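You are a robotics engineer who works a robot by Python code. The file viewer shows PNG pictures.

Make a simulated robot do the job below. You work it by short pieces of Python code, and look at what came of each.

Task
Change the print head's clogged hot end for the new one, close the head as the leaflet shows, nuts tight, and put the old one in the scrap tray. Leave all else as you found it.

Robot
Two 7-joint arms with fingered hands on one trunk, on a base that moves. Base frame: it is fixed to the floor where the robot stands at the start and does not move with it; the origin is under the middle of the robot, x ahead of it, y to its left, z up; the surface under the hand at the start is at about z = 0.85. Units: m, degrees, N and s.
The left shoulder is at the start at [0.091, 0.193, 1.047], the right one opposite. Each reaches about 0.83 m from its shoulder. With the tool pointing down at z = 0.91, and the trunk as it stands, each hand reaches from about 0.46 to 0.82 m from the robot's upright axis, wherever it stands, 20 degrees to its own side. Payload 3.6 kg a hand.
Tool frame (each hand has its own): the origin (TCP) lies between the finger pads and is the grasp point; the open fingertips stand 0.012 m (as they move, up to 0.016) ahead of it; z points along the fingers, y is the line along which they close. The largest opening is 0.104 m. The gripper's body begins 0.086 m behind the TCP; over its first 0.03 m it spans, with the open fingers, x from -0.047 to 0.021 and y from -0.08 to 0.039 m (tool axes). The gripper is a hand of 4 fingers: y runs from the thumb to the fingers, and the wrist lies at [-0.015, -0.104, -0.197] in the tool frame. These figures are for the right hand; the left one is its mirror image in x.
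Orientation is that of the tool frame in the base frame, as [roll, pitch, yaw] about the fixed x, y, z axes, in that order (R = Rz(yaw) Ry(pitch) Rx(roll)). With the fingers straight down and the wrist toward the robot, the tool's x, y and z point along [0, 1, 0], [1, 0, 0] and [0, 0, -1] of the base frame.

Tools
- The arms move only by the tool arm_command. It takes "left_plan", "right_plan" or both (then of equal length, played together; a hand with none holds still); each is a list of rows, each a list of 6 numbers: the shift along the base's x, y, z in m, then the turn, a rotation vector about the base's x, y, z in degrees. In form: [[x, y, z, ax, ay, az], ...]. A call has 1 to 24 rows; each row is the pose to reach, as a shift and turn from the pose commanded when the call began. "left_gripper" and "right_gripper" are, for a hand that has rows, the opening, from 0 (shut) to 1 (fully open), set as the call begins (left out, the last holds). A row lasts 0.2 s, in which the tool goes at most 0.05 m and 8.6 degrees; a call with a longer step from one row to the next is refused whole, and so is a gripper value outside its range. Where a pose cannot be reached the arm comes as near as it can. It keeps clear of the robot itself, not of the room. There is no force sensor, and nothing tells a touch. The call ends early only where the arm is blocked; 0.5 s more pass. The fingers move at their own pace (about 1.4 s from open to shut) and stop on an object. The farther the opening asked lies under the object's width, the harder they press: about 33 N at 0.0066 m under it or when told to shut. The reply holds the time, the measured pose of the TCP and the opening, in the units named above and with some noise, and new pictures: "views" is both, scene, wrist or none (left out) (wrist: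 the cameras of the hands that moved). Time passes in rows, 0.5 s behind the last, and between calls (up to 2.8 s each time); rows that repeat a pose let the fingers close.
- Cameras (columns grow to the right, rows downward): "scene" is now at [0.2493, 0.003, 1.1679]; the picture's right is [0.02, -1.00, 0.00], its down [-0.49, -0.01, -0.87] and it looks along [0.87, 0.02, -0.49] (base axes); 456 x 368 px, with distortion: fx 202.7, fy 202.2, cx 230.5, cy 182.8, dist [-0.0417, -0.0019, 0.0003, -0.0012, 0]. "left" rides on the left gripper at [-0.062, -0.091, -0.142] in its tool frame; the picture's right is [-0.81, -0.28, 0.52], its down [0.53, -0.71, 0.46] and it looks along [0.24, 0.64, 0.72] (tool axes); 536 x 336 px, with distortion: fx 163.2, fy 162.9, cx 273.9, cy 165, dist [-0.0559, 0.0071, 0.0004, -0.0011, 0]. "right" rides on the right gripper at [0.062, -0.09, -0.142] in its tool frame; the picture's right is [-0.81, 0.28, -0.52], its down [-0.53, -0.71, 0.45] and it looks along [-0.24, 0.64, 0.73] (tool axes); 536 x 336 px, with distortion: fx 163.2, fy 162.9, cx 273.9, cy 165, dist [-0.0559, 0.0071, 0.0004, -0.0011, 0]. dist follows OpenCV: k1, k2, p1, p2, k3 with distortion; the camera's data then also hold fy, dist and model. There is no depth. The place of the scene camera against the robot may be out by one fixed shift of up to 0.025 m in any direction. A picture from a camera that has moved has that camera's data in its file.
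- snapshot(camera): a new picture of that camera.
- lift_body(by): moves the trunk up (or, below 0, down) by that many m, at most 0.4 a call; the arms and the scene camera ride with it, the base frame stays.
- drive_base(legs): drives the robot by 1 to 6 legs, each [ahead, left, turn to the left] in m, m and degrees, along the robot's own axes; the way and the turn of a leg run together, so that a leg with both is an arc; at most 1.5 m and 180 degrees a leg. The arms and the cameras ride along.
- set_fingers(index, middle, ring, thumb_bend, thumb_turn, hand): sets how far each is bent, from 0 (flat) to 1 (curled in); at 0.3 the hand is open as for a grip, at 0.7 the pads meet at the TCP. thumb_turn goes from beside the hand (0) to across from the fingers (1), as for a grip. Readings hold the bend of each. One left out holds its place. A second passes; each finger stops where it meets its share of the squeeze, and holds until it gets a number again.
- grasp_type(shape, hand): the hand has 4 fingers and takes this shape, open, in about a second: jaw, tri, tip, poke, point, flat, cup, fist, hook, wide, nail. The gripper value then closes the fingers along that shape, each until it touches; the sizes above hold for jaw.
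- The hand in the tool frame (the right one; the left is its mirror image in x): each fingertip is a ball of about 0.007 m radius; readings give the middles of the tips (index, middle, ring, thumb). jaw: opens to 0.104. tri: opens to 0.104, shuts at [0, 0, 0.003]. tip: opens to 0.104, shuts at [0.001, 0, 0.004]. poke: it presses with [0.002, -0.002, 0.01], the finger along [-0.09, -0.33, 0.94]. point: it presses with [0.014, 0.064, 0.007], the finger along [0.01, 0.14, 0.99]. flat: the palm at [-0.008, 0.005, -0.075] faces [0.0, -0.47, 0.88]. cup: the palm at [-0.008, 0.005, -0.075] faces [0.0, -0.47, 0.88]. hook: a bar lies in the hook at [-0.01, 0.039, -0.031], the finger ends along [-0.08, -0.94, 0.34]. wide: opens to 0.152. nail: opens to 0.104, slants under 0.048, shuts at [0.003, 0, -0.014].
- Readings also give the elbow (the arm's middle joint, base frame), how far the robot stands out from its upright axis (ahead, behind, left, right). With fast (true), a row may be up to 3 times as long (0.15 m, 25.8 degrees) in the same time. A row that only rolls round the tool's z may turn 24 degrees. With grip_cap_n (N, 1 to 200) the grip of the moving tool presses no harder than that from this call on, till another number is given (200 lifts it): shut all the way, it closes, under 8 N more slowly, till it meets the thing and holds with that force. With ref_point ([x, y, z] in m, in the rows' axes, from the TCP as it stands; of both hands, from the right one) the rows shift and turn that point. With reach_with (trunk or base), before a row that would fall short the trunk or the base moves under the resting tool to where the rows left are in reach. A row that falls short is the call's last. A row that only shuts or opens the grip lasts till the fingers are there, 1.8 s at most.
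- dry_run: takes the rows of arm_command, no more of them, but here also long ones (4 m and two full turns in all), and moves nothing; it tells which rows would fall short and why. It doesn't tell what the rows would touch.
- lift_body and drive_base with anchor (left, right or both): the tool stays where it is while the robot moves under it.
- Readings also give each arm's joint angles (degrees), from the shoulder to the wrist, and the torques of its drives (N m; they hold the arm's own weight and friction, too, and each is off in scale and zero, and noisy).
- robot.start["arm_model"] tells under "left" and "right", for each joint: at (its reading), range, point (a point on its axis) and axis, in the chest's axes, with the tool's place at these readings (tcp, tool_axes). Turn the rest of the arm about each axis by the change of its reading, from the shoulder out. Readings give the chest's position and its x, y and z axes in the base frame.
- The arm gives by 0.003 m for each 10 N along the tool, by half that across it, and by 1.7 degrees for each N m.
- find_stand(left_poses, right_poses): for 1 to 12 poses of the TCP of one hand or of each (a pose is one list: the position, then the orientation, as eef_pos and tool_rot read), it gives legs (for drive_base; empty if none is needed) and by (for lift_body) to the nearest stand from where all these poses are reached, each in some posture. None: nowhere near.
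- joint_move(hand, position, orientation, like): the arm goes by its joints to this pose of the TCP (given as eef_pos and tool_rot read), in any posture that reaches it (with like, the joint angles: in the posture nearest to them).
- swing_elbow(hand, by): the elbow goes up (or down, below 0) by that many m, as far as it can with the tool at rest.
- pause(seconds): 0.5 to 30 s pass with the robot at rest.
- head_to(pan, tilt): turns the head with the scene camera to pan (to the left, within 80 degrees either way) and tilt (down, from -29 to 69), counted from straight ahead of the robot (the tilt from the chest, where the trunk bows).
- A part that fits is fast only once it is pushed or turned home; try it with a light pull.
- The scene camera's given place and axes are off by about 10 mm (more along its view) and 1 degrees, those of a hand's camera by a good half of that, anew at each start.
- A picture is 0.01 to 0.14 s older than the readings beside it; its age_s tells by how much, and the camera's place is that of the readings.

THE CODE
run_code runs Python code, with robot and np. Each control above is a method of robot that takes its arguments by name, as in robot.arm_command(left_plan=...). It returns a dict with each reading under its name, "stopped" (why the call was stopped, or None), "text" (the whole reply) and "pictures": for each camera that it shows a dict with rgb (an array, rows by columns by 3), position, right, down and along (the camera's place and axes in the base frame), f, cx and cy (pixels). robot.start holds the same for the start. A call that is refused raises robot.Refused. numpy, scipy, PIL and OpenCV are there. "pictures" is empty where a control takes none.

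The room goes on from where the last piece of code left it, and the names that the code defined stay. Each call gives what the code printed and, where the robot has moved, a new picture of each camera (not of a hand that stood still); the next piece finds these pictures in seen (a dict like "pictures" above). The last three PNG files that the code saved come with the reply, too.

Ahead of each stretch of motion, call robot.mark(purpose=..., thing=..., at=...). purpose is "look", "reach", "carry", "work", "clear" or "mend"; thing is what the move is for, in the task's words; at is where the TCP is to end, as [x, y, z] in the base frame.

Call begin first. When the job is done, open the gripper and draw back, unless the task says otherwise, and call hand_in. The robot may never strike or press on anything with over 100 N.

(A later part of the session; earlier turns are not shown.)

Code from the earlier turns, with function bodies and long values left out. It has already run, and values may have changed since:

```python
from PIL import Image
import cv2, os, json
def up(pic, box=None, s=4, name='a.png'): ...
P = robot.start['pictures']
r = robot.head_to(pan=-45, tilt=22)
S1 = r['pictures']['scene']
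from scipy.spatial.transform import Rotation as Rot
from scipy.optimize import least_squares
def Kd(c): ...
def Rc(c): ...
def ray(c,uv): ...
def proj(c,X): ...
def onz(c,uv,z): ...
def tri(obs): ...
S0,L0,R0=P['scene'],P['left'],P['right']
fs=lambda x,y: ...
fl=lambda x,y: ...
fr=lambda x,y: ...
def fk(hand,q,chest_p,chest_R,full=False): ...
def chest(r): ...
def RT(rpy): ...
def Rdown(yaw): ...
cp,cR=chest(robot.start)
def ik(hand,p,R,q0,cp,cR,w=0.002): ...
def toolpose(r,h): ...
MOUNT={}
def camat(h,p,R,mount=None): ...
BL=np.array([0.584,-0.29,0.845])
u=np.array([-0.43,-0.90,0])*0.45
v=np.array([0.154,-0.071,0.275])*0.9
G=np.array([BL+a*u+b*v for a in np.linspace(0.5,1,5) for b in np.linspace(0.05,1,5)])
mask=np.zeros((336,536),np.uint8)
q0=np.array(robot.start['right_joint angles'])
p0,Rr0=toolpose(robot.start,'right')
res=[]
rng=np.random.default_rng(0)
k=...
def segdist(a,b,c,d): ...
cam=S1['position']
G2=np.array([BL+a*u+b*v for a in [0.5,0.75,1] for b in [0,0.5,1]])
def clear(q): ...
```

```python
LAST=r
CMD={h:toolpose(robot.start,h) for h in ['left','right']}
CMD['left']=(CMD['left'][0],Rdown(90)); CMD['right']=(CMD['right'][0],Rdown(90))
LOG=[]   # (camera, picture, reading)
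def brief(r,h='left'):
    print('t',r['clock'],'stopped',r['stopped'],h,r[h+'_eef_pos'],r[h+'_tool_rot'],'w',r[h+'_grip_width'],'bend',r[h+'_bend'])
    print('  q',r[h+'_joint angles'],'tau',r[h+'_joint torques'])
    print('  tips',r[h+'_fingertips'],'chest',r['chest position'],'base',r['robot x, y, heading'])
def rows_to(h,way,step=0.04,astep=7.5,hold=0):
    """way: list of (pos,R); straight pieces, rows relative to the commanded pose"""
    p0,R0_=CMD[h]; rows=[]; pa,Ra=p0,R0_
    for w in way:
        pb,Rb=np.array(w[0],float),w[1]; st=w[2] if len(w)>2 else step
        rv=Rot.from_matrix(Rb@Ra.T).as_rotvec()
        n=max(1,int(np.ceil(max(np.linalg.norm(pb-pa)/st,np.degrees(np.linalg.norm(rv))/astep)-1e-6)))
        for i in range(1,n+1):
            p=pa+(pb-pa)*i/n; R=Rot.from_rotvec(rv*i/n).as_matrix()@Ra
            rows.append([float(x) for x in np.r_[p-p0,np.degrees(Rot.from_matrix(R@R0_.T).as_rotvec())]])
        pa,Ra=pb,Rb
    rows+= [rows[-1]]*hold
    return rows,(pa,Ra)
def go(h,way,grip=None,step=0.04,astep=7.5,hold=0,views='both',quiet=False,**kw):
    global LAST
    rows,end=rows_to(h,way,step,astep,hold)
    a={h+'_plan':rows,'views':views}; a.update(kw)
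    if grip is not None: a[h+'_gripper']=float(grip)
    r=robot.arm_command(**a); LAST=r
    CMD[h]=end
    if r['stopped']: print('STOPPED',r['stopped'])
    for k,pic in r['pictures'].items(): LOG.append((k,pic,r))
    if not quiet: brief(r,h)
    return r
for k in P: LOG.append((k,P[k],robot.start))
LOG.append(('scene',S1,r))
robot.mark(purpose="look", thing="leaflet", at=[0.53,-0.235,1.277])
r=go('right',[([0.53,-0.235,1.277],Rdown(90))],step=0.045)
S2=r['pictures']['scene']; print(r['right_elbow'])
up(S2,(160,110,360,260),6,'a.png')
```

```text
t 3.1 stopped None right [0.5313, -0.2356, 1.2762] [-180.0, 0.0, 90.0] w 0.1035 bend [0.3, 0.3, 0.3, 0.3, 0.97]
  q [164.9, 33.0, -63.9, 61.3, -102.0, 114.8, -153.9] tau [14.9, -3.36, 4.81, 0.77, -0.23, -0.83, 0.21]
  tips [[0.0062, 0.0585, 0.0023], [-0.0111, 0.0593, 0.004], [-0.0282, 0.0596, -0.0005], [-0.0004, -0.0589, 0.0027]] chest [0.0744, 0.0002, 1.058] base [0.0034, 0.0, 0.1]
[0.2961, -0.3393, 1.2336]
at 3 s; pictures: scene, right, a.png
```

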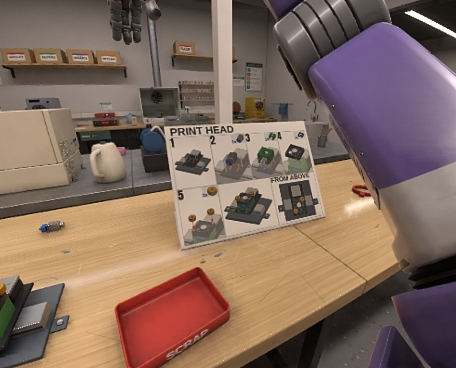

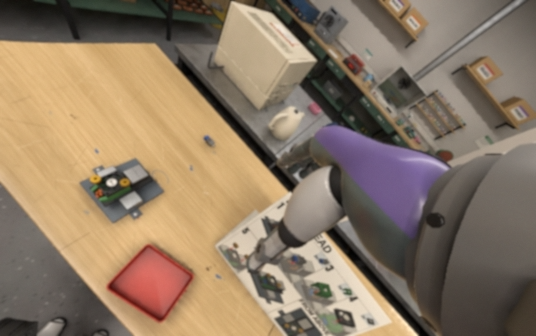

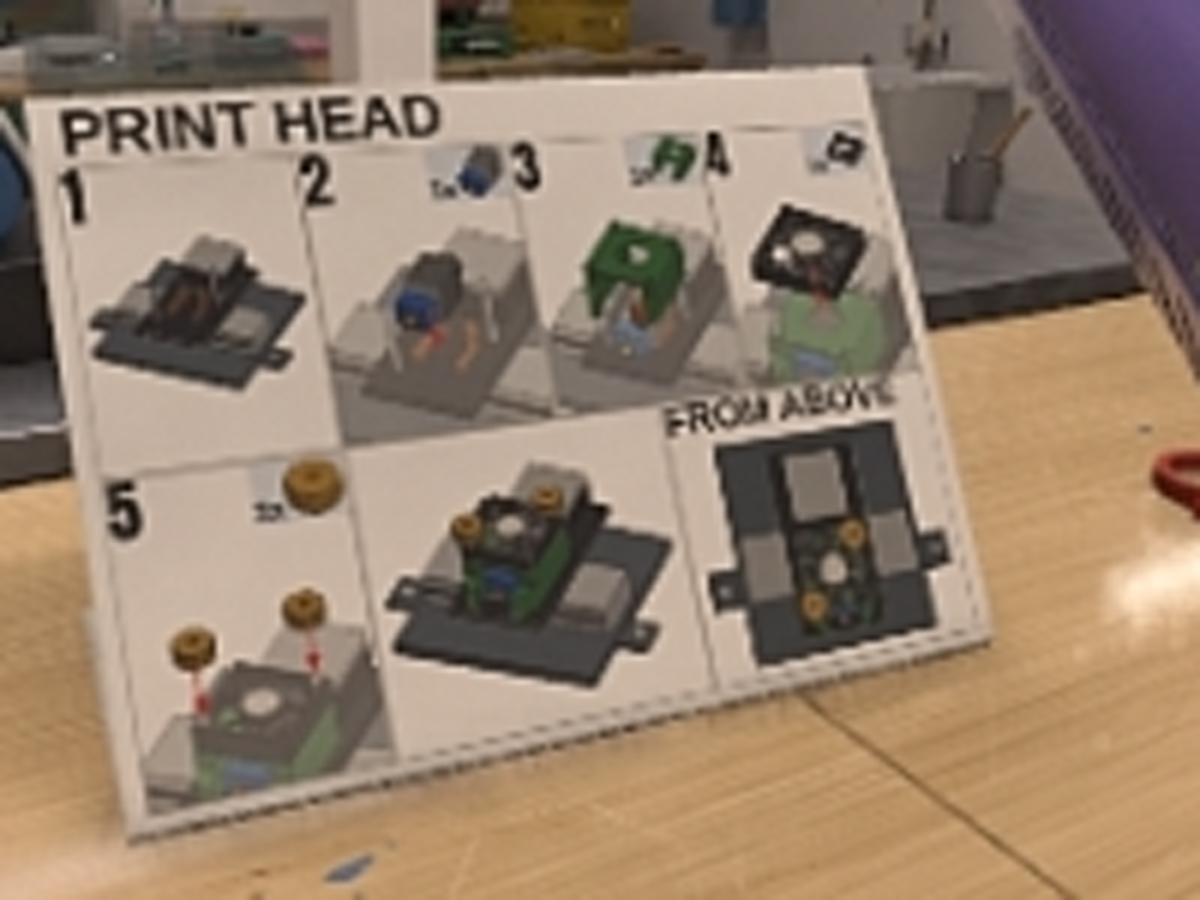

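```python
def snap(cam,n=4):
    ims=[];pos=[];ax=[]
    for i in range(n):
        s=robot.snapshot(camera=cam); pic=s['pictures'][cam]; ims.append(pic['rgb'].astype(float)); pos.append(pic['position']); ax.append([pic['right'],pic['down'],pic['along']])
    out=dict(pic); out['rgb']=np.clip(np.mean(ims,0),0,255).round().astype(np.uint8)
    out['position']=np.mean(pos,0); a=np.mean(ax,0); out['right'],out['down'],out['along']=a
    out['spread']=np.std(pos,0)
    return out,s
S2a,s=snap('scene',6); print(s.keys(), S2a['spread'], s.get('clock'))
src=np.float32([[28,100],[862,68],[990,640],[132,838]])/6+np.float32([160,110])-0.42
H=cv2.getPerspectiveTransform(src,np.float32([[0,0],[1600,0],[1600,1100],[0,1100]]))
im=cv2.warpPerspective(S2a['rgb'],H,(1600,1100),flags=cv2.INTER_LANCZOS4)
Image.fromarray(im).save('a.png')
```

```text
dict_keys(['stopped', 'text', 'taken', 'pictures']) [0. 0. 0.] None
at 3 s; pictures: a.png
```

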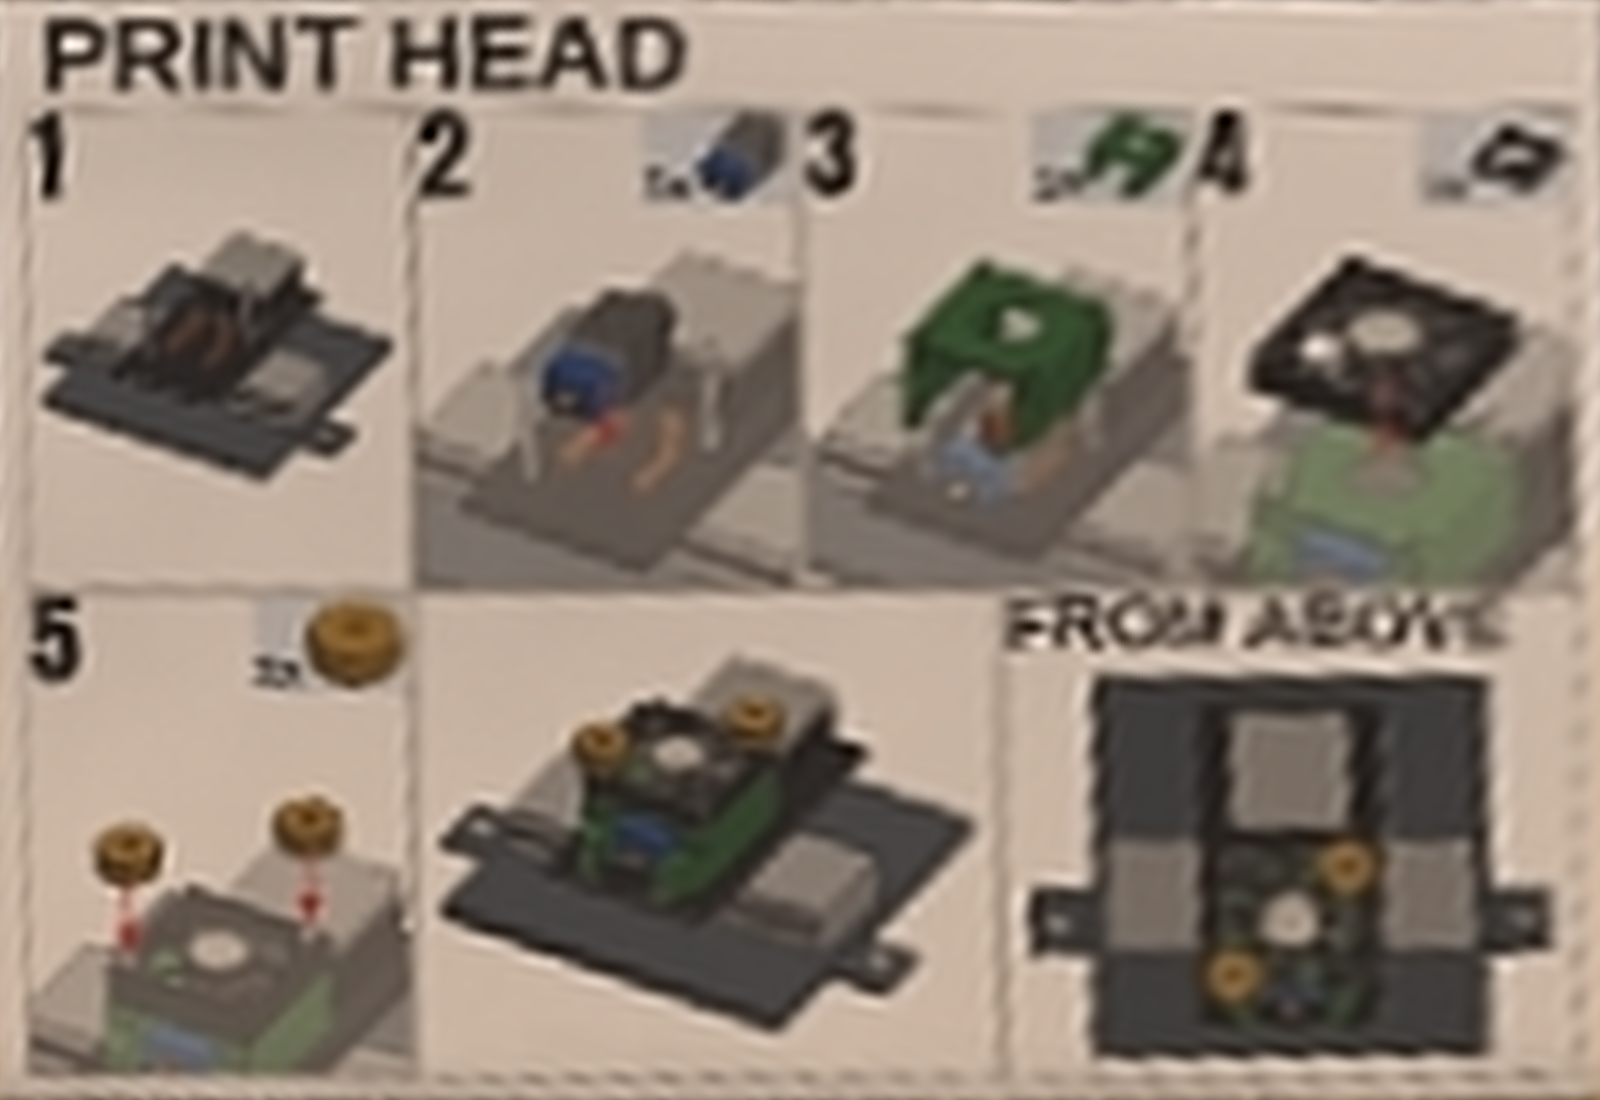

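```python
robot.mark(purpose="look", thing="print head", at=[0.4654,0.2622,1.0586])
r=robot.head_to(pan=6,tilt=24); LOG.append(('scene',r['pictures']['scene'],r))
S3,_=snap('scene',6)
L0a,_=snap('left',4)
print(L0a['position'],L0['position'],L0a['spread'],L0a['along'],L0['along'])
robot.mark(purpose="reach", thing="near nut", at=[0.54,0.063,0.94])
r=robot.grasp_type(shape='tri',hand='left'); brief(r)
r=go('left',[([0.505,0.165,1.03],Rdown(50))],grip=0.38)
L1,_=snap('left',4); print(L1['position'],r['pictures']['left']['position'],L1['spread'])
up(L1,None,3,'a.png')
```

```text
[0.3761 0.2003 1.2008] [0.3761 0.2003 1.2008] [0. 0. 0.] [ 0.6443  0.2434 -0.725 ] [ 0.6443  0.2433 -0.7251]
t 5.5 stopped None left [0.4654, 0.2622, 1.0586] [-179.9, -0.1, 89.9] w 0.102 bend [0.31, 0.3, 0.93, 0.3, 0.97]
  q [115.7, 57.9, -30.9, 119.6, 77.0, -115.2, 46.5] tau [11.73, 0.43, 4.91, -1.13, -0.3, 0.47, 0.12]
  tips [[-0.0084, 0.0579, 0.0027], [0.0095, 0.0593, 0.0039], [0.0256, -0.0064, -0.0524], [-0.0007, -0.0604, 0.0021]] chest [0.0743, 0.0003, 1.058] base [0.0034, 0.0, 0.1]
t 7.2 stopped None left [0.5051, 0.1645, 1.0299] [-179.9, 0.2, 49.8] w 0.0401 bend [0.55, 0.55, 0.95, 0.55, 1.0]
  q [114.4, 48.4, -38.7, 110.1, 86.0, -97.6, 15.8] tau [13.47, 0.0, 6.04, -0.01, -0.14, 0.69, 0.13]
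  tips [[-0.0093, 0.0274, 0.0036], [0.008, 0.0262, 0.0039], [0.0241, -0.0071, -0.0551], [-0.0002, -0.0272, 0.0021]] chest [0.075, 0.0007, 1.0591] base [0.0034, 0.0, 0.1]
[0.3955 0.1741 1.1711] [0.3955 0.1741 1.1711] [0. 0. 0.]
at 7 s; pictures: scene, left, a.png
```

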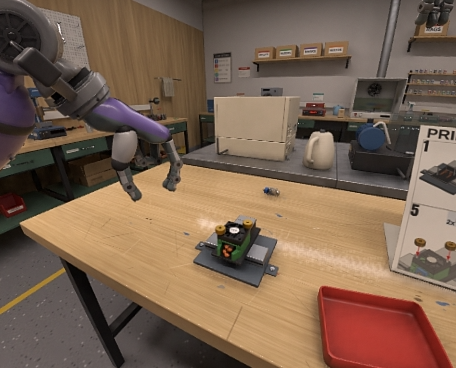

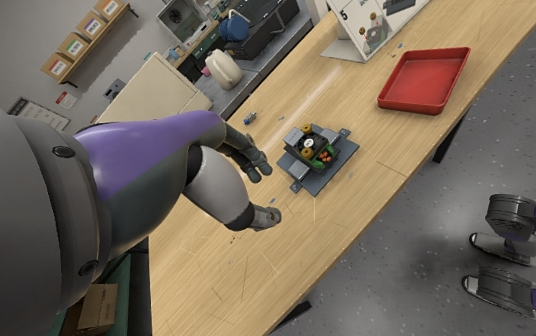

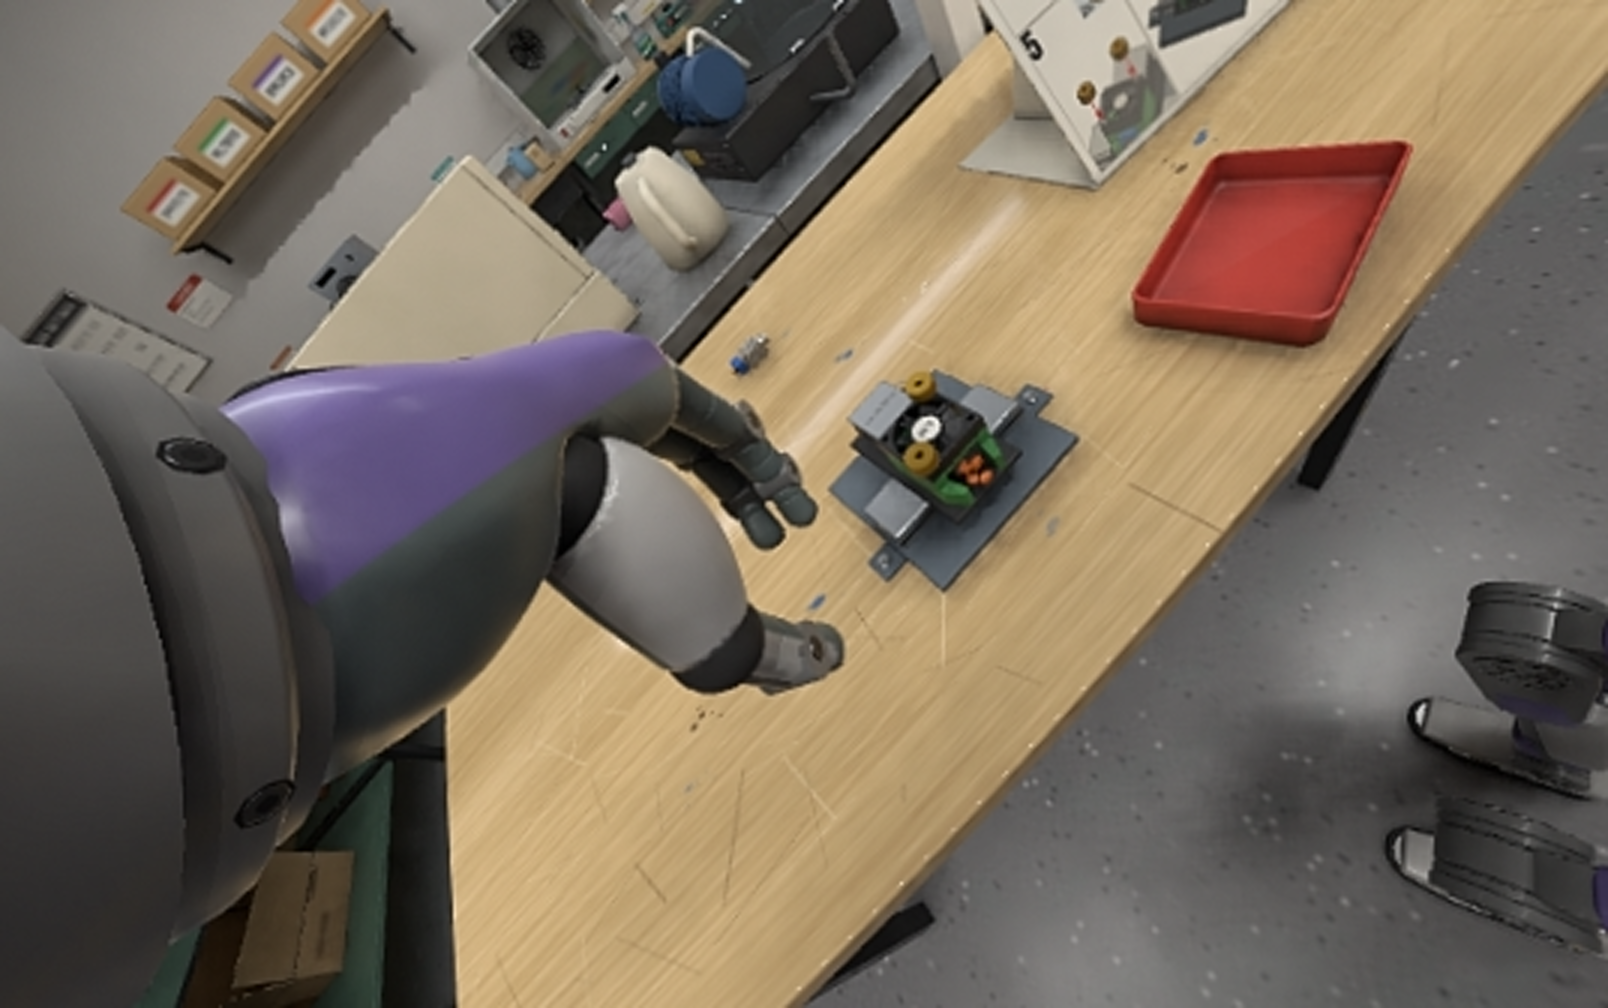

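```python
V={'L0':(L0a,robot.start),'L1':(L1,r)}
r=go('left',[([0.528,0.10,1.0],Rdown(10))])
L2,_=snap('left',4); V['L2']=(L2,r); SL2,_=snap('scene',3)
r=go('left',[([0.54,0.063,0.98],Rdown(-30))])
L3,_=snap('left',4); V['L3']=(L3,r); SL3,_=snap('scene',3)
up(L2,None,3,'a.png'); up(L3,None,3,'b.png'); up(SL3,(150,130,330,300),6,'c.png')
for k,(c,rr) in V.items():
    p,R=toolpose(rr,'left'); print(k,R.T@(c['position']-p),np.degrees(Rot.from_matrix(R.T@Rc(c)).as_rotvec()))
```

```text
t 8.9 stopped None left [0.5286, 0.1, 1.0002] [-179.8, 0.2, 10.1] w 0.0399 bend [0.54, 0.55, 0.95, 0.54, 1.0]
  q [113.8, 34.3, -42.1, 91.3, 96.9, -97.8, -23.4] tau [16.86, 0.1, 6.14, 1.33, 0.27, 0.63, 0.15]
  tips [[-0.0093, 0.0274, 0.0036], [0.008, 0.0262, 0.0039], [0.0246, -0.0076, -0.0552], [-0.0002, -0.0272, 0.0021]] chest [0.0744, -0.0005, 1.0588] base [0.0034, 0.0, 0.1]
t 10.7 stopped None left [0.5426, 0.0621, 0.98] [179.9, 0.0, -30.1] w 0.0399 bend [0.55, 0.55, 0.95, 0.54, 1.0]
  q [123.4, 22.4, -57.9, 66.1, 112.5, -106.3, -65.9] tau [18.54, -0.2, 5.58, 1.49, 0.58, 0.3, 0.13]
  tips [[-0.0093, 0.0274, 0.0036], [0.008, 0.0262, 0.0039], [0.0246, -0.0076, -0.0552], [-0.0002, -0.0272, 0.0021]] chest [0.0742, -0.0005, 1.0589] base [0.0034, 0.0, 0.1]
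L0 [-0.0618 -0.0894 -0.1422] [ -33.3086  -48.3967 -142.6373]
L1 [-0.0639 -0.0902 -0.1408] [ -33.5476  -48.2143 -142.323 ]
L2 [-0.0621 -0.0906 -0.141 ] [ -33.3593  -48.2786 -142.4366]
L3 [-0.0632 -0.0903 -0.1426] [ -33.5143  -48.2468 -142.5593]
at 11 s; pictures: scene, left, a.png, b.png, c.png
```

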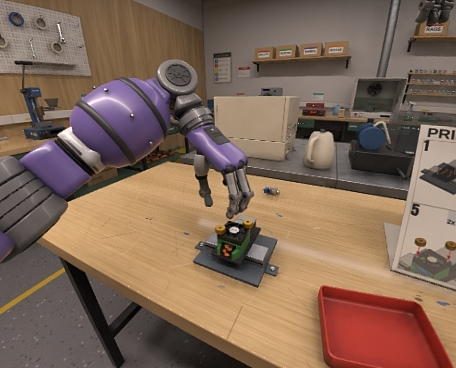

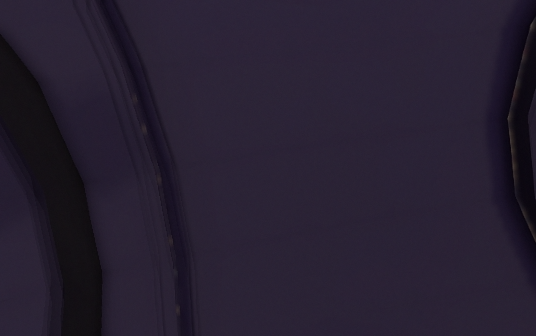

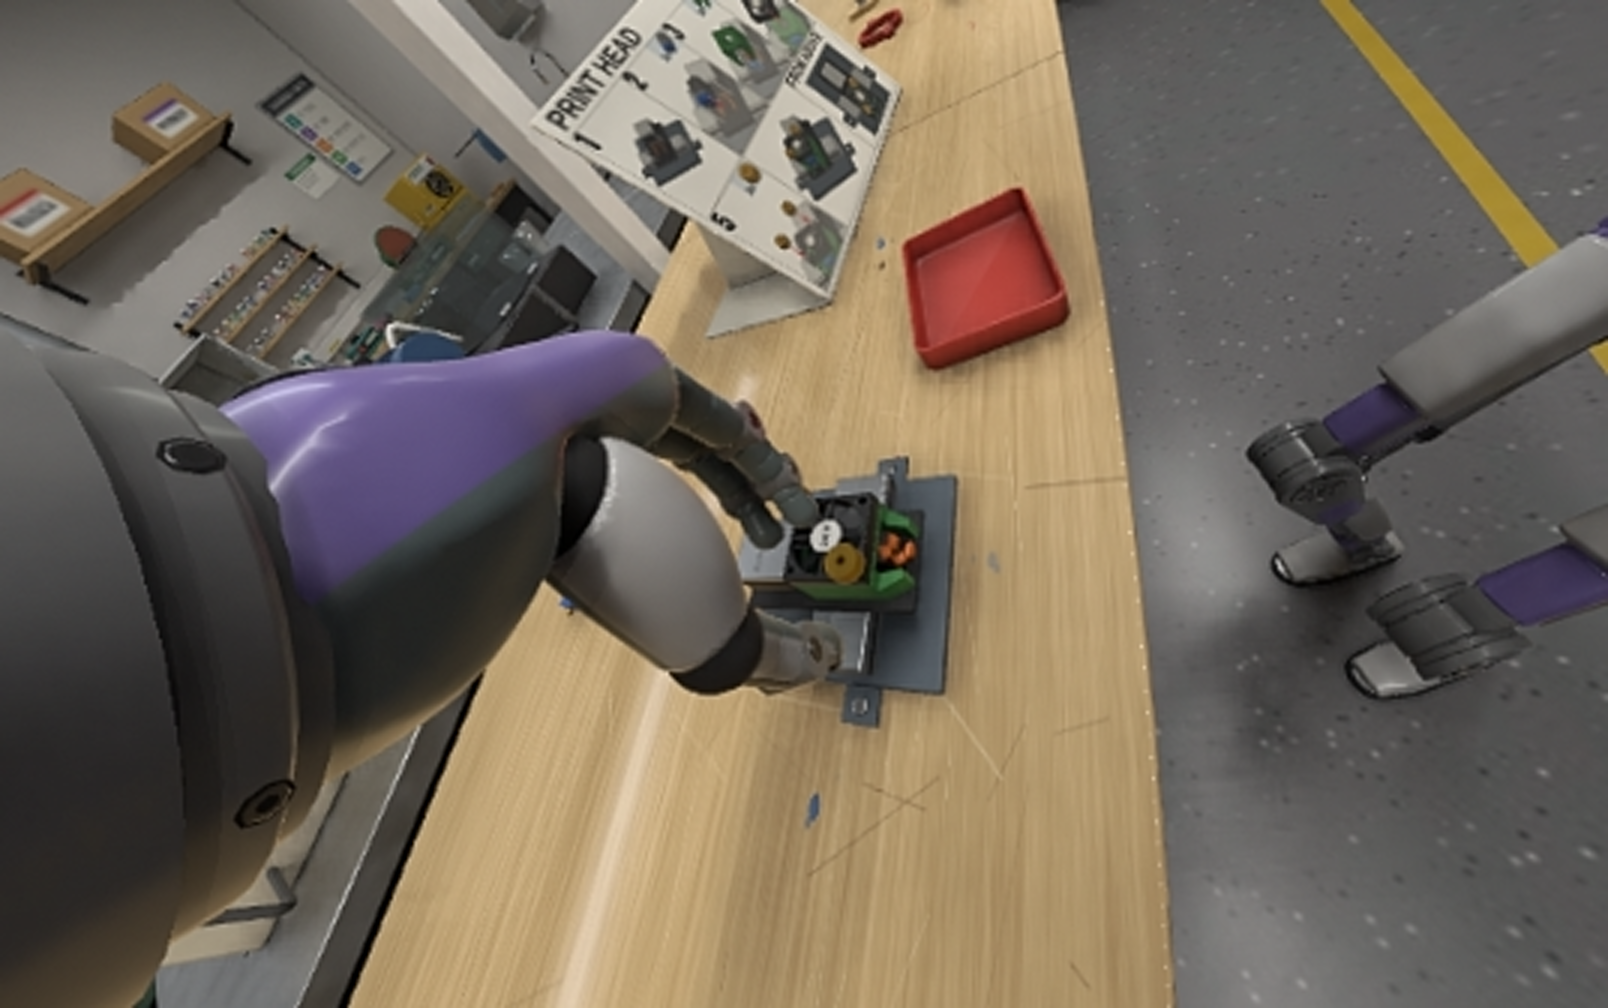

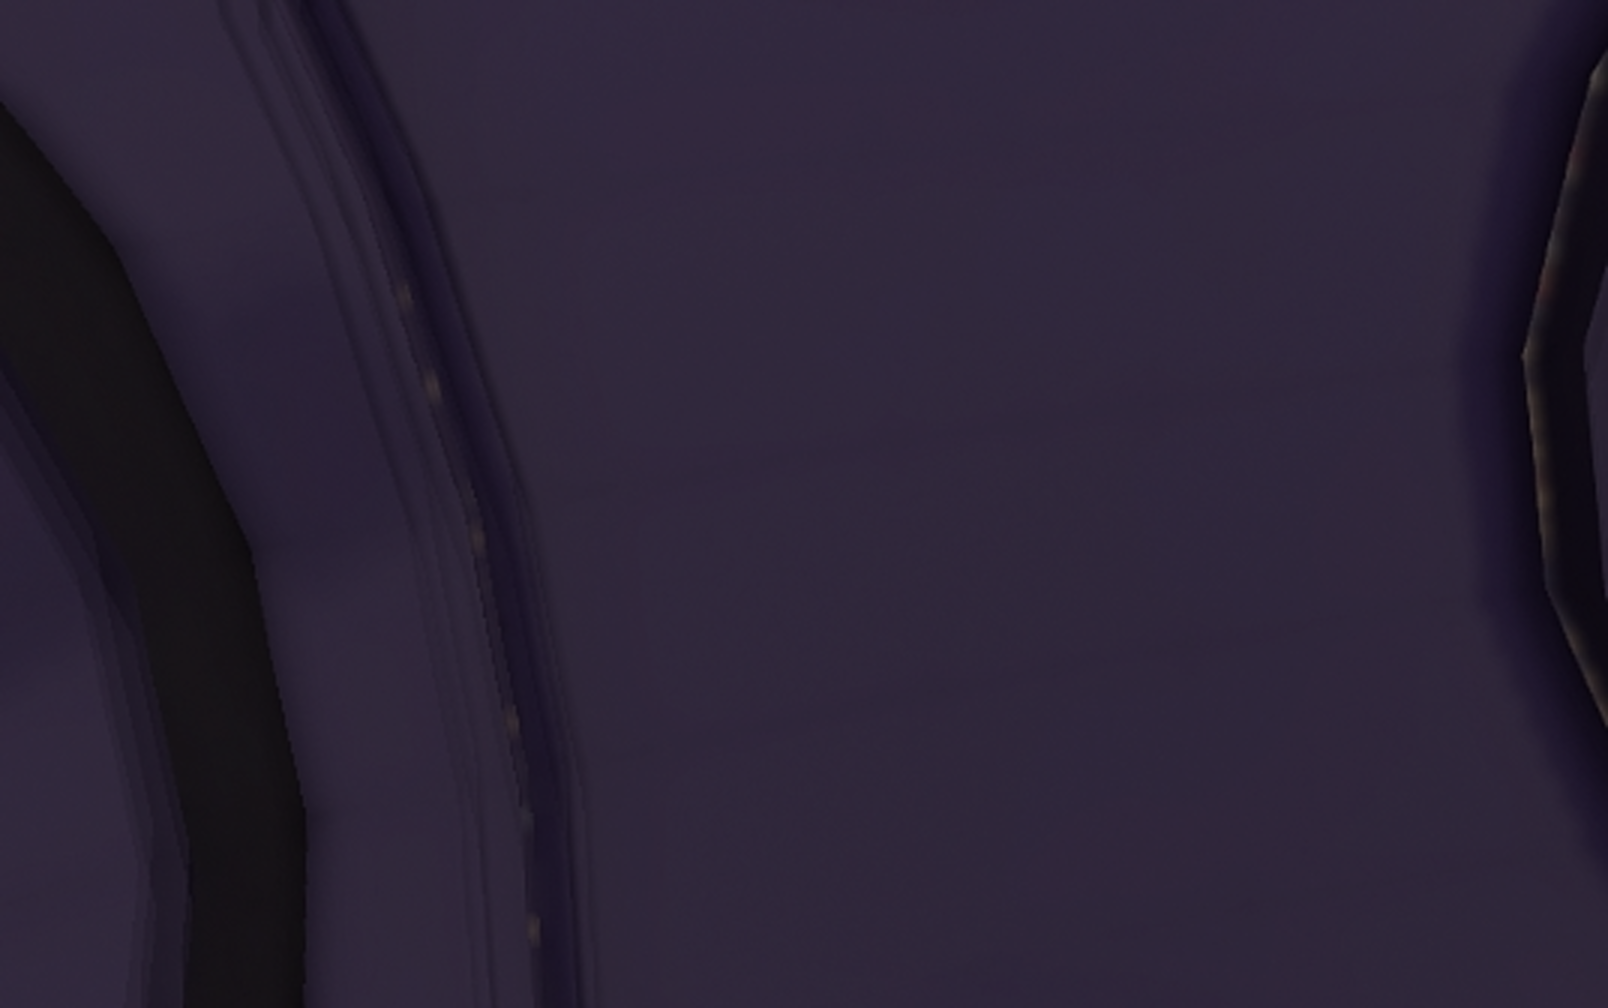

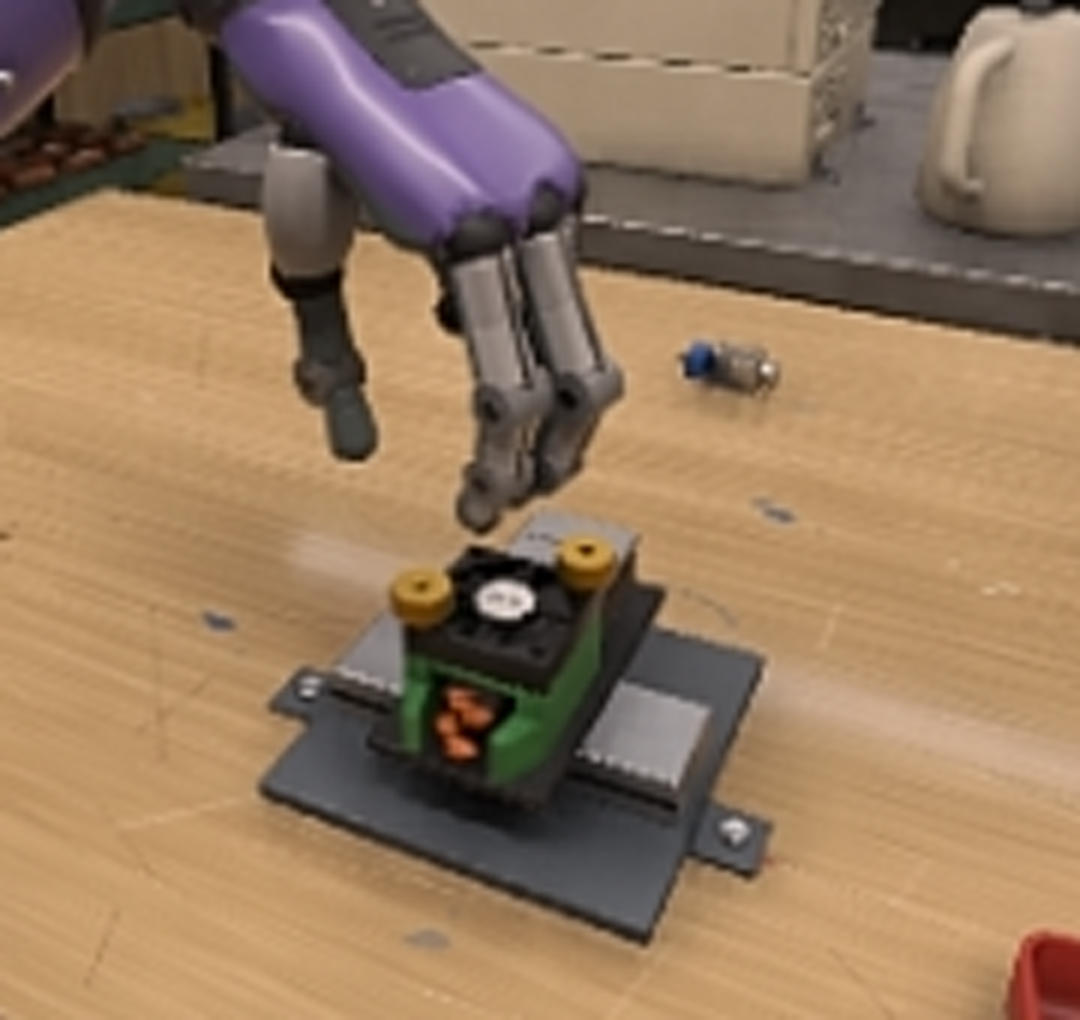

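```python
R1=[p for k,p,_ in LOG if k=='right'][-1]
VIEWS={'L0':('left',L0a),'L1':('left',L1),'L2':('left',L2),'S0':('scene',S0),'S2':('scene',S2a),'S3':('scene',S3),'R0':('right',R0),'R1':('right',R1)}
maskL=np.full((336,536),255,np.uint8)
cv2.fillPoly(maskL,[np.array([(0,105),(80,120),(150,112),(215,105),(260,135),(280,170),(300,250),(285,270),(225,240),(190,205),(150,245),(60,320),(40,336),(0,336)])],0)
maskR=255-cv2.dilate(mask,np.ones((9,9),np.uint8))*255
sift=cv2.SIFT_create(nfeatures=0,contrastThreshold=0.012,edgeThreshold=8)
def feats(kind,c):
    g=cv2.cvtColor(c['rgb'],cv2.COLOR_RGB2GRAY); g=cv2.resize(g,None,fx=2,fy=2,interpolation=cv2.INTER_CUBIC)
    m={'left':maskL,'right':maskR}.get(kind)
    if m is not None: m=cv2.resize(m,None,fx=2,fy=2,interpolation=cv2.INTER_NEAREST)
    kp,de=sift.detectAndCompute(g,m)
    uv=np.array([k.pt for k in kp]); uv=(uv-0.25+0.5)/2-0.5
    de=np.sqrt(de/de.sum(1,keepdims=True))
    return uv,de
def rays(c,uv):
    K,d=Kd(c); p=cv2.undistortPointsIter(np.array(uv,float)[:,None,:],K,d,None,None,(3,100,1e-9))[:,0]
    v=np.c_[p,np.ones(len(p))]; return v/np.linalg.norm(v,axis=1,keepdims=True)
F={k:feats(*v) for k,v in VIEWS.items()}
print({k:len(v[0]) for k,v in F.items()})
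def match(a,b,ratio=0.8):
    D=2-2*F[a][1]@F[b][1].T; j=D.argmin(1); s=np.sort(D,1)[:,:2]; i=np.arange(len(j))
    ok=(np.sqrt(np.maximum(s[:,0],0))<ratio*np.sqrt(s[:,1]))&(D.argmin(0)[j]==i)
    return F[a][0][i[ok]],F[b][0][j[ok]]
def epi(ca,cb,va,vb):
    a=va@Rc(ca).T; b=vb@Rc(cb).T; t=np.array(cb['position'])-ca['position']; t=t/np.linalg.norm(t)
    na=np.cross(t,a); nb=np.cross(t,b)
    return (na*b).sum(1)/np.sqrt((na**2).sum(1)+(nb**2).sum(1))
MATCH={}
ks=list(VIEWS)
for i,a in enumerate(ks):
    for b in ks[i+1:]:
        ua,ub=match(a,b)
        if len(ua)<5: continue
        ca,cb=VIEWS[a][1],VIEWS[b][1]; va,vb=rays(ca,ua),rays(cb,ub)
        e=epi(ca,cb,va,vb); ok=abs(e)<0.05
        MATCH[a,b]=(ua[ok],ub[ok]); print(a,b,len(ua),ok.sum(),np.median(abs(e[ok])).round(4))
```

```text
{'L0': 3543, 'L1': 3290, 'L2': 3703, 'S0': 5497, 'S2': 4613, 'S3': 5562, 'R0': 977, 'R1': 994}
L0 L1 244 185 0.0032
L0 L2 90 41 0.0137
L0 S0 150 111 0.0097
L0 S2 50 14 0.0124
L0 S3 189 149 0.0101
L0 R0 73 28 0.0276
L0 R1 62 10 0.0221
L1 L2 199 144 0.0028
L1 S0 159 106 0.0117
L1 S2 143 87 0.013
L1 S3 162 119 0.0092
L1 R0 106 53 0.0107
L1 R1 67 26 0.0163
L2 S0 108 48 0.0195
L2 S2 142 97 0.0079
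L2 S3 75 35 0.0181
L2 R0 93 53 0.0133
L2 R1 63 27 0.0152
S0 S2 298 237 0.0048
S0 S3 870 819 0.0008
S0 R0 148 77 0.0175
S0 R1 108 34 0.0163
S2 S3 241 196 0.0048
S2 R0 126 60 0.0051
S2 R1 113 52 0.0101
S3 R0 132 74 0.0181
S3 R1 117 54 0.0119
R0 R1 234 220 0.0027
at 11 s; pictures: none, as the robot has not moved
```

```python
def corr(kind,c,x):
    o={'left':0,'right':6,'scene':12}[kind]; R=Rc(c)
    p=np.array(c['position'])+R@x[o:o+3]
    if kind=='scene': p=p+x[18:21]
    R=R@Rot.from_rotvec(x[o+3:o+6]).as_matrix()
    d=dict(c); d.update(position=p,right=R[:,0],down=R[:,1],along=R[:,2]); return d
sig=np.r_[[.005]*3,[.01]*3,[.005]*3,[.01]*3,[.008]*3,[.017]*3,[.012]*3]
MR={k:(rays(VIEWS[k[0]][1],v[0]),rays(VIEWS[k[1]][1],v[1])) for k,v in MATCH.items() if k!=('S0','S3')}
def resid(x,sp=0.0025):
    C={k:corr(kind,c,x) for k,(kind,c) in VIEWS.items()}
    return np.concatenate([epi(C[a],C[b],*MR[a,b])/sp for a,b in MR]+[x/sig*0.5])
x=np.zeros(21)
for fsn in [4,2,1,0.6]:
    s=least_squares(resid,x,loss='cauchy',f_scale=fsn,x_scale=sig); x=s.x
    print(fsn,np.median(abs(s.fun)).round(3))
print(x[:18].reshape(3,6)*[1000,1000,1000,57.3,57.3,57.3],x[18:]*1000)
C={k:corr(kind,c,x) for k,(kind,c) in VIEWS.items()}
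for a,b in MR: print(a,b,len(MR[a,b][0]),np.median(abs(epi(C[a],C[b],*MR[a,b]))).round(4),end=' | ')
XC=x.copy()
def grid(pic,box,s,name=None,step=10,marks=None):
    x0,y0,x1,y1=box; im=np.asarray(pic['rgb'] if isinstance(pic,dict) else pic)[y0:y1,x0:x1]
    im=cv2.resize(im,None,fx=s,fy=s,interpolation=cv2.INTER_CUBIC).copy()
    for gx in range(-(-x0//step)*step,x1,step):
        X=int((gx-x0+.5)*s); cv2.line(im,(X,0),(X,8),(255,255,0),1); cv2.putText(im,str(gx),(X-12,20),0,0.4,(255,255,0),1)
    for gy in range(-(-y0//step)*step,y1,step):
        Y=int((gy-y0+.5)*s); cv2.line(im,(0,Y),(8,Y),(255,255,0),1); cv2.putText(im,str(gy),(10,Y+4),0,0.4,(255,255,0),1)
    for m in (marks or []):
        uv,col=m[0],m[1]; uv=np.atleast_2d(uv); q=(((uv-[x0,y0]+.5)*s-.5)*16).round().astype(np.int32)
        if len(m)>2 and m[2]=='line': cv2.polylines(im,[q],False,col,1,cv2.LINE_AA,4)
        else:
            for a in q: cv2.circle(im,tuple(int(t) for t in a),40,col,-1,cv2.LINE_AA,4)
    if name: Image.fromarray(im).save(name)
    return im
grid(L0a,(345,80,465,175),10,'a.png'); grid(L1,(265,115,365,205),12,'b.png'); grid(L2,(235,145,335,245),11,'c.png')
```

```text
4 0.451
2 0.397
1 0.382
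0.6 0.381
[[ 4.4378  5.1893  1.1881  0.0497  0.5348  0.255 ]
 [ 4.517  -3.2206 -0.4839  0.0291  0.1236  0.6926]
 [ 1.502  15.7111 -0.7276  0.3705  0.7362  0.6725]] [-19.8923   2.7055   1.7606]
L0 L1 185 0.0007 | L0 L2 41 0.0008 | L0 S0 111 0.0006 | L0 S2 14 0.0126 | L0 S3 149 0.0011 | L0 R0 28 0.0017 | L0 R1 10 0.0174 | L1 L2 144 0.0009 | L1 S0 106 0.0007 | L1 S2 87 0.0007 | L1 S3 119 0.0007 | L1 R0 53 0.0014 | L1 R1 26 0.0019 | L2 S0 48 0.0014 | L2 S2 97 0.0006 | L2 S3 35 0.0018 | L2 R0 53 0.0009 | L2 R1 27 0.0036 | S0 S2 237 0.0006 | S0 R0 77 0.0013 | S0 R1 34 0.0023 | S2 S3 196 0.0006 | S2 R0 60 0.0013 | S2 R1 52 0.0013 | S3 R0 74 0.0014 | S3 R1 54 0.0019 | R0 R1 220 0.0019 |
at 11 s; pictures: a.png, b.png, c.png
```

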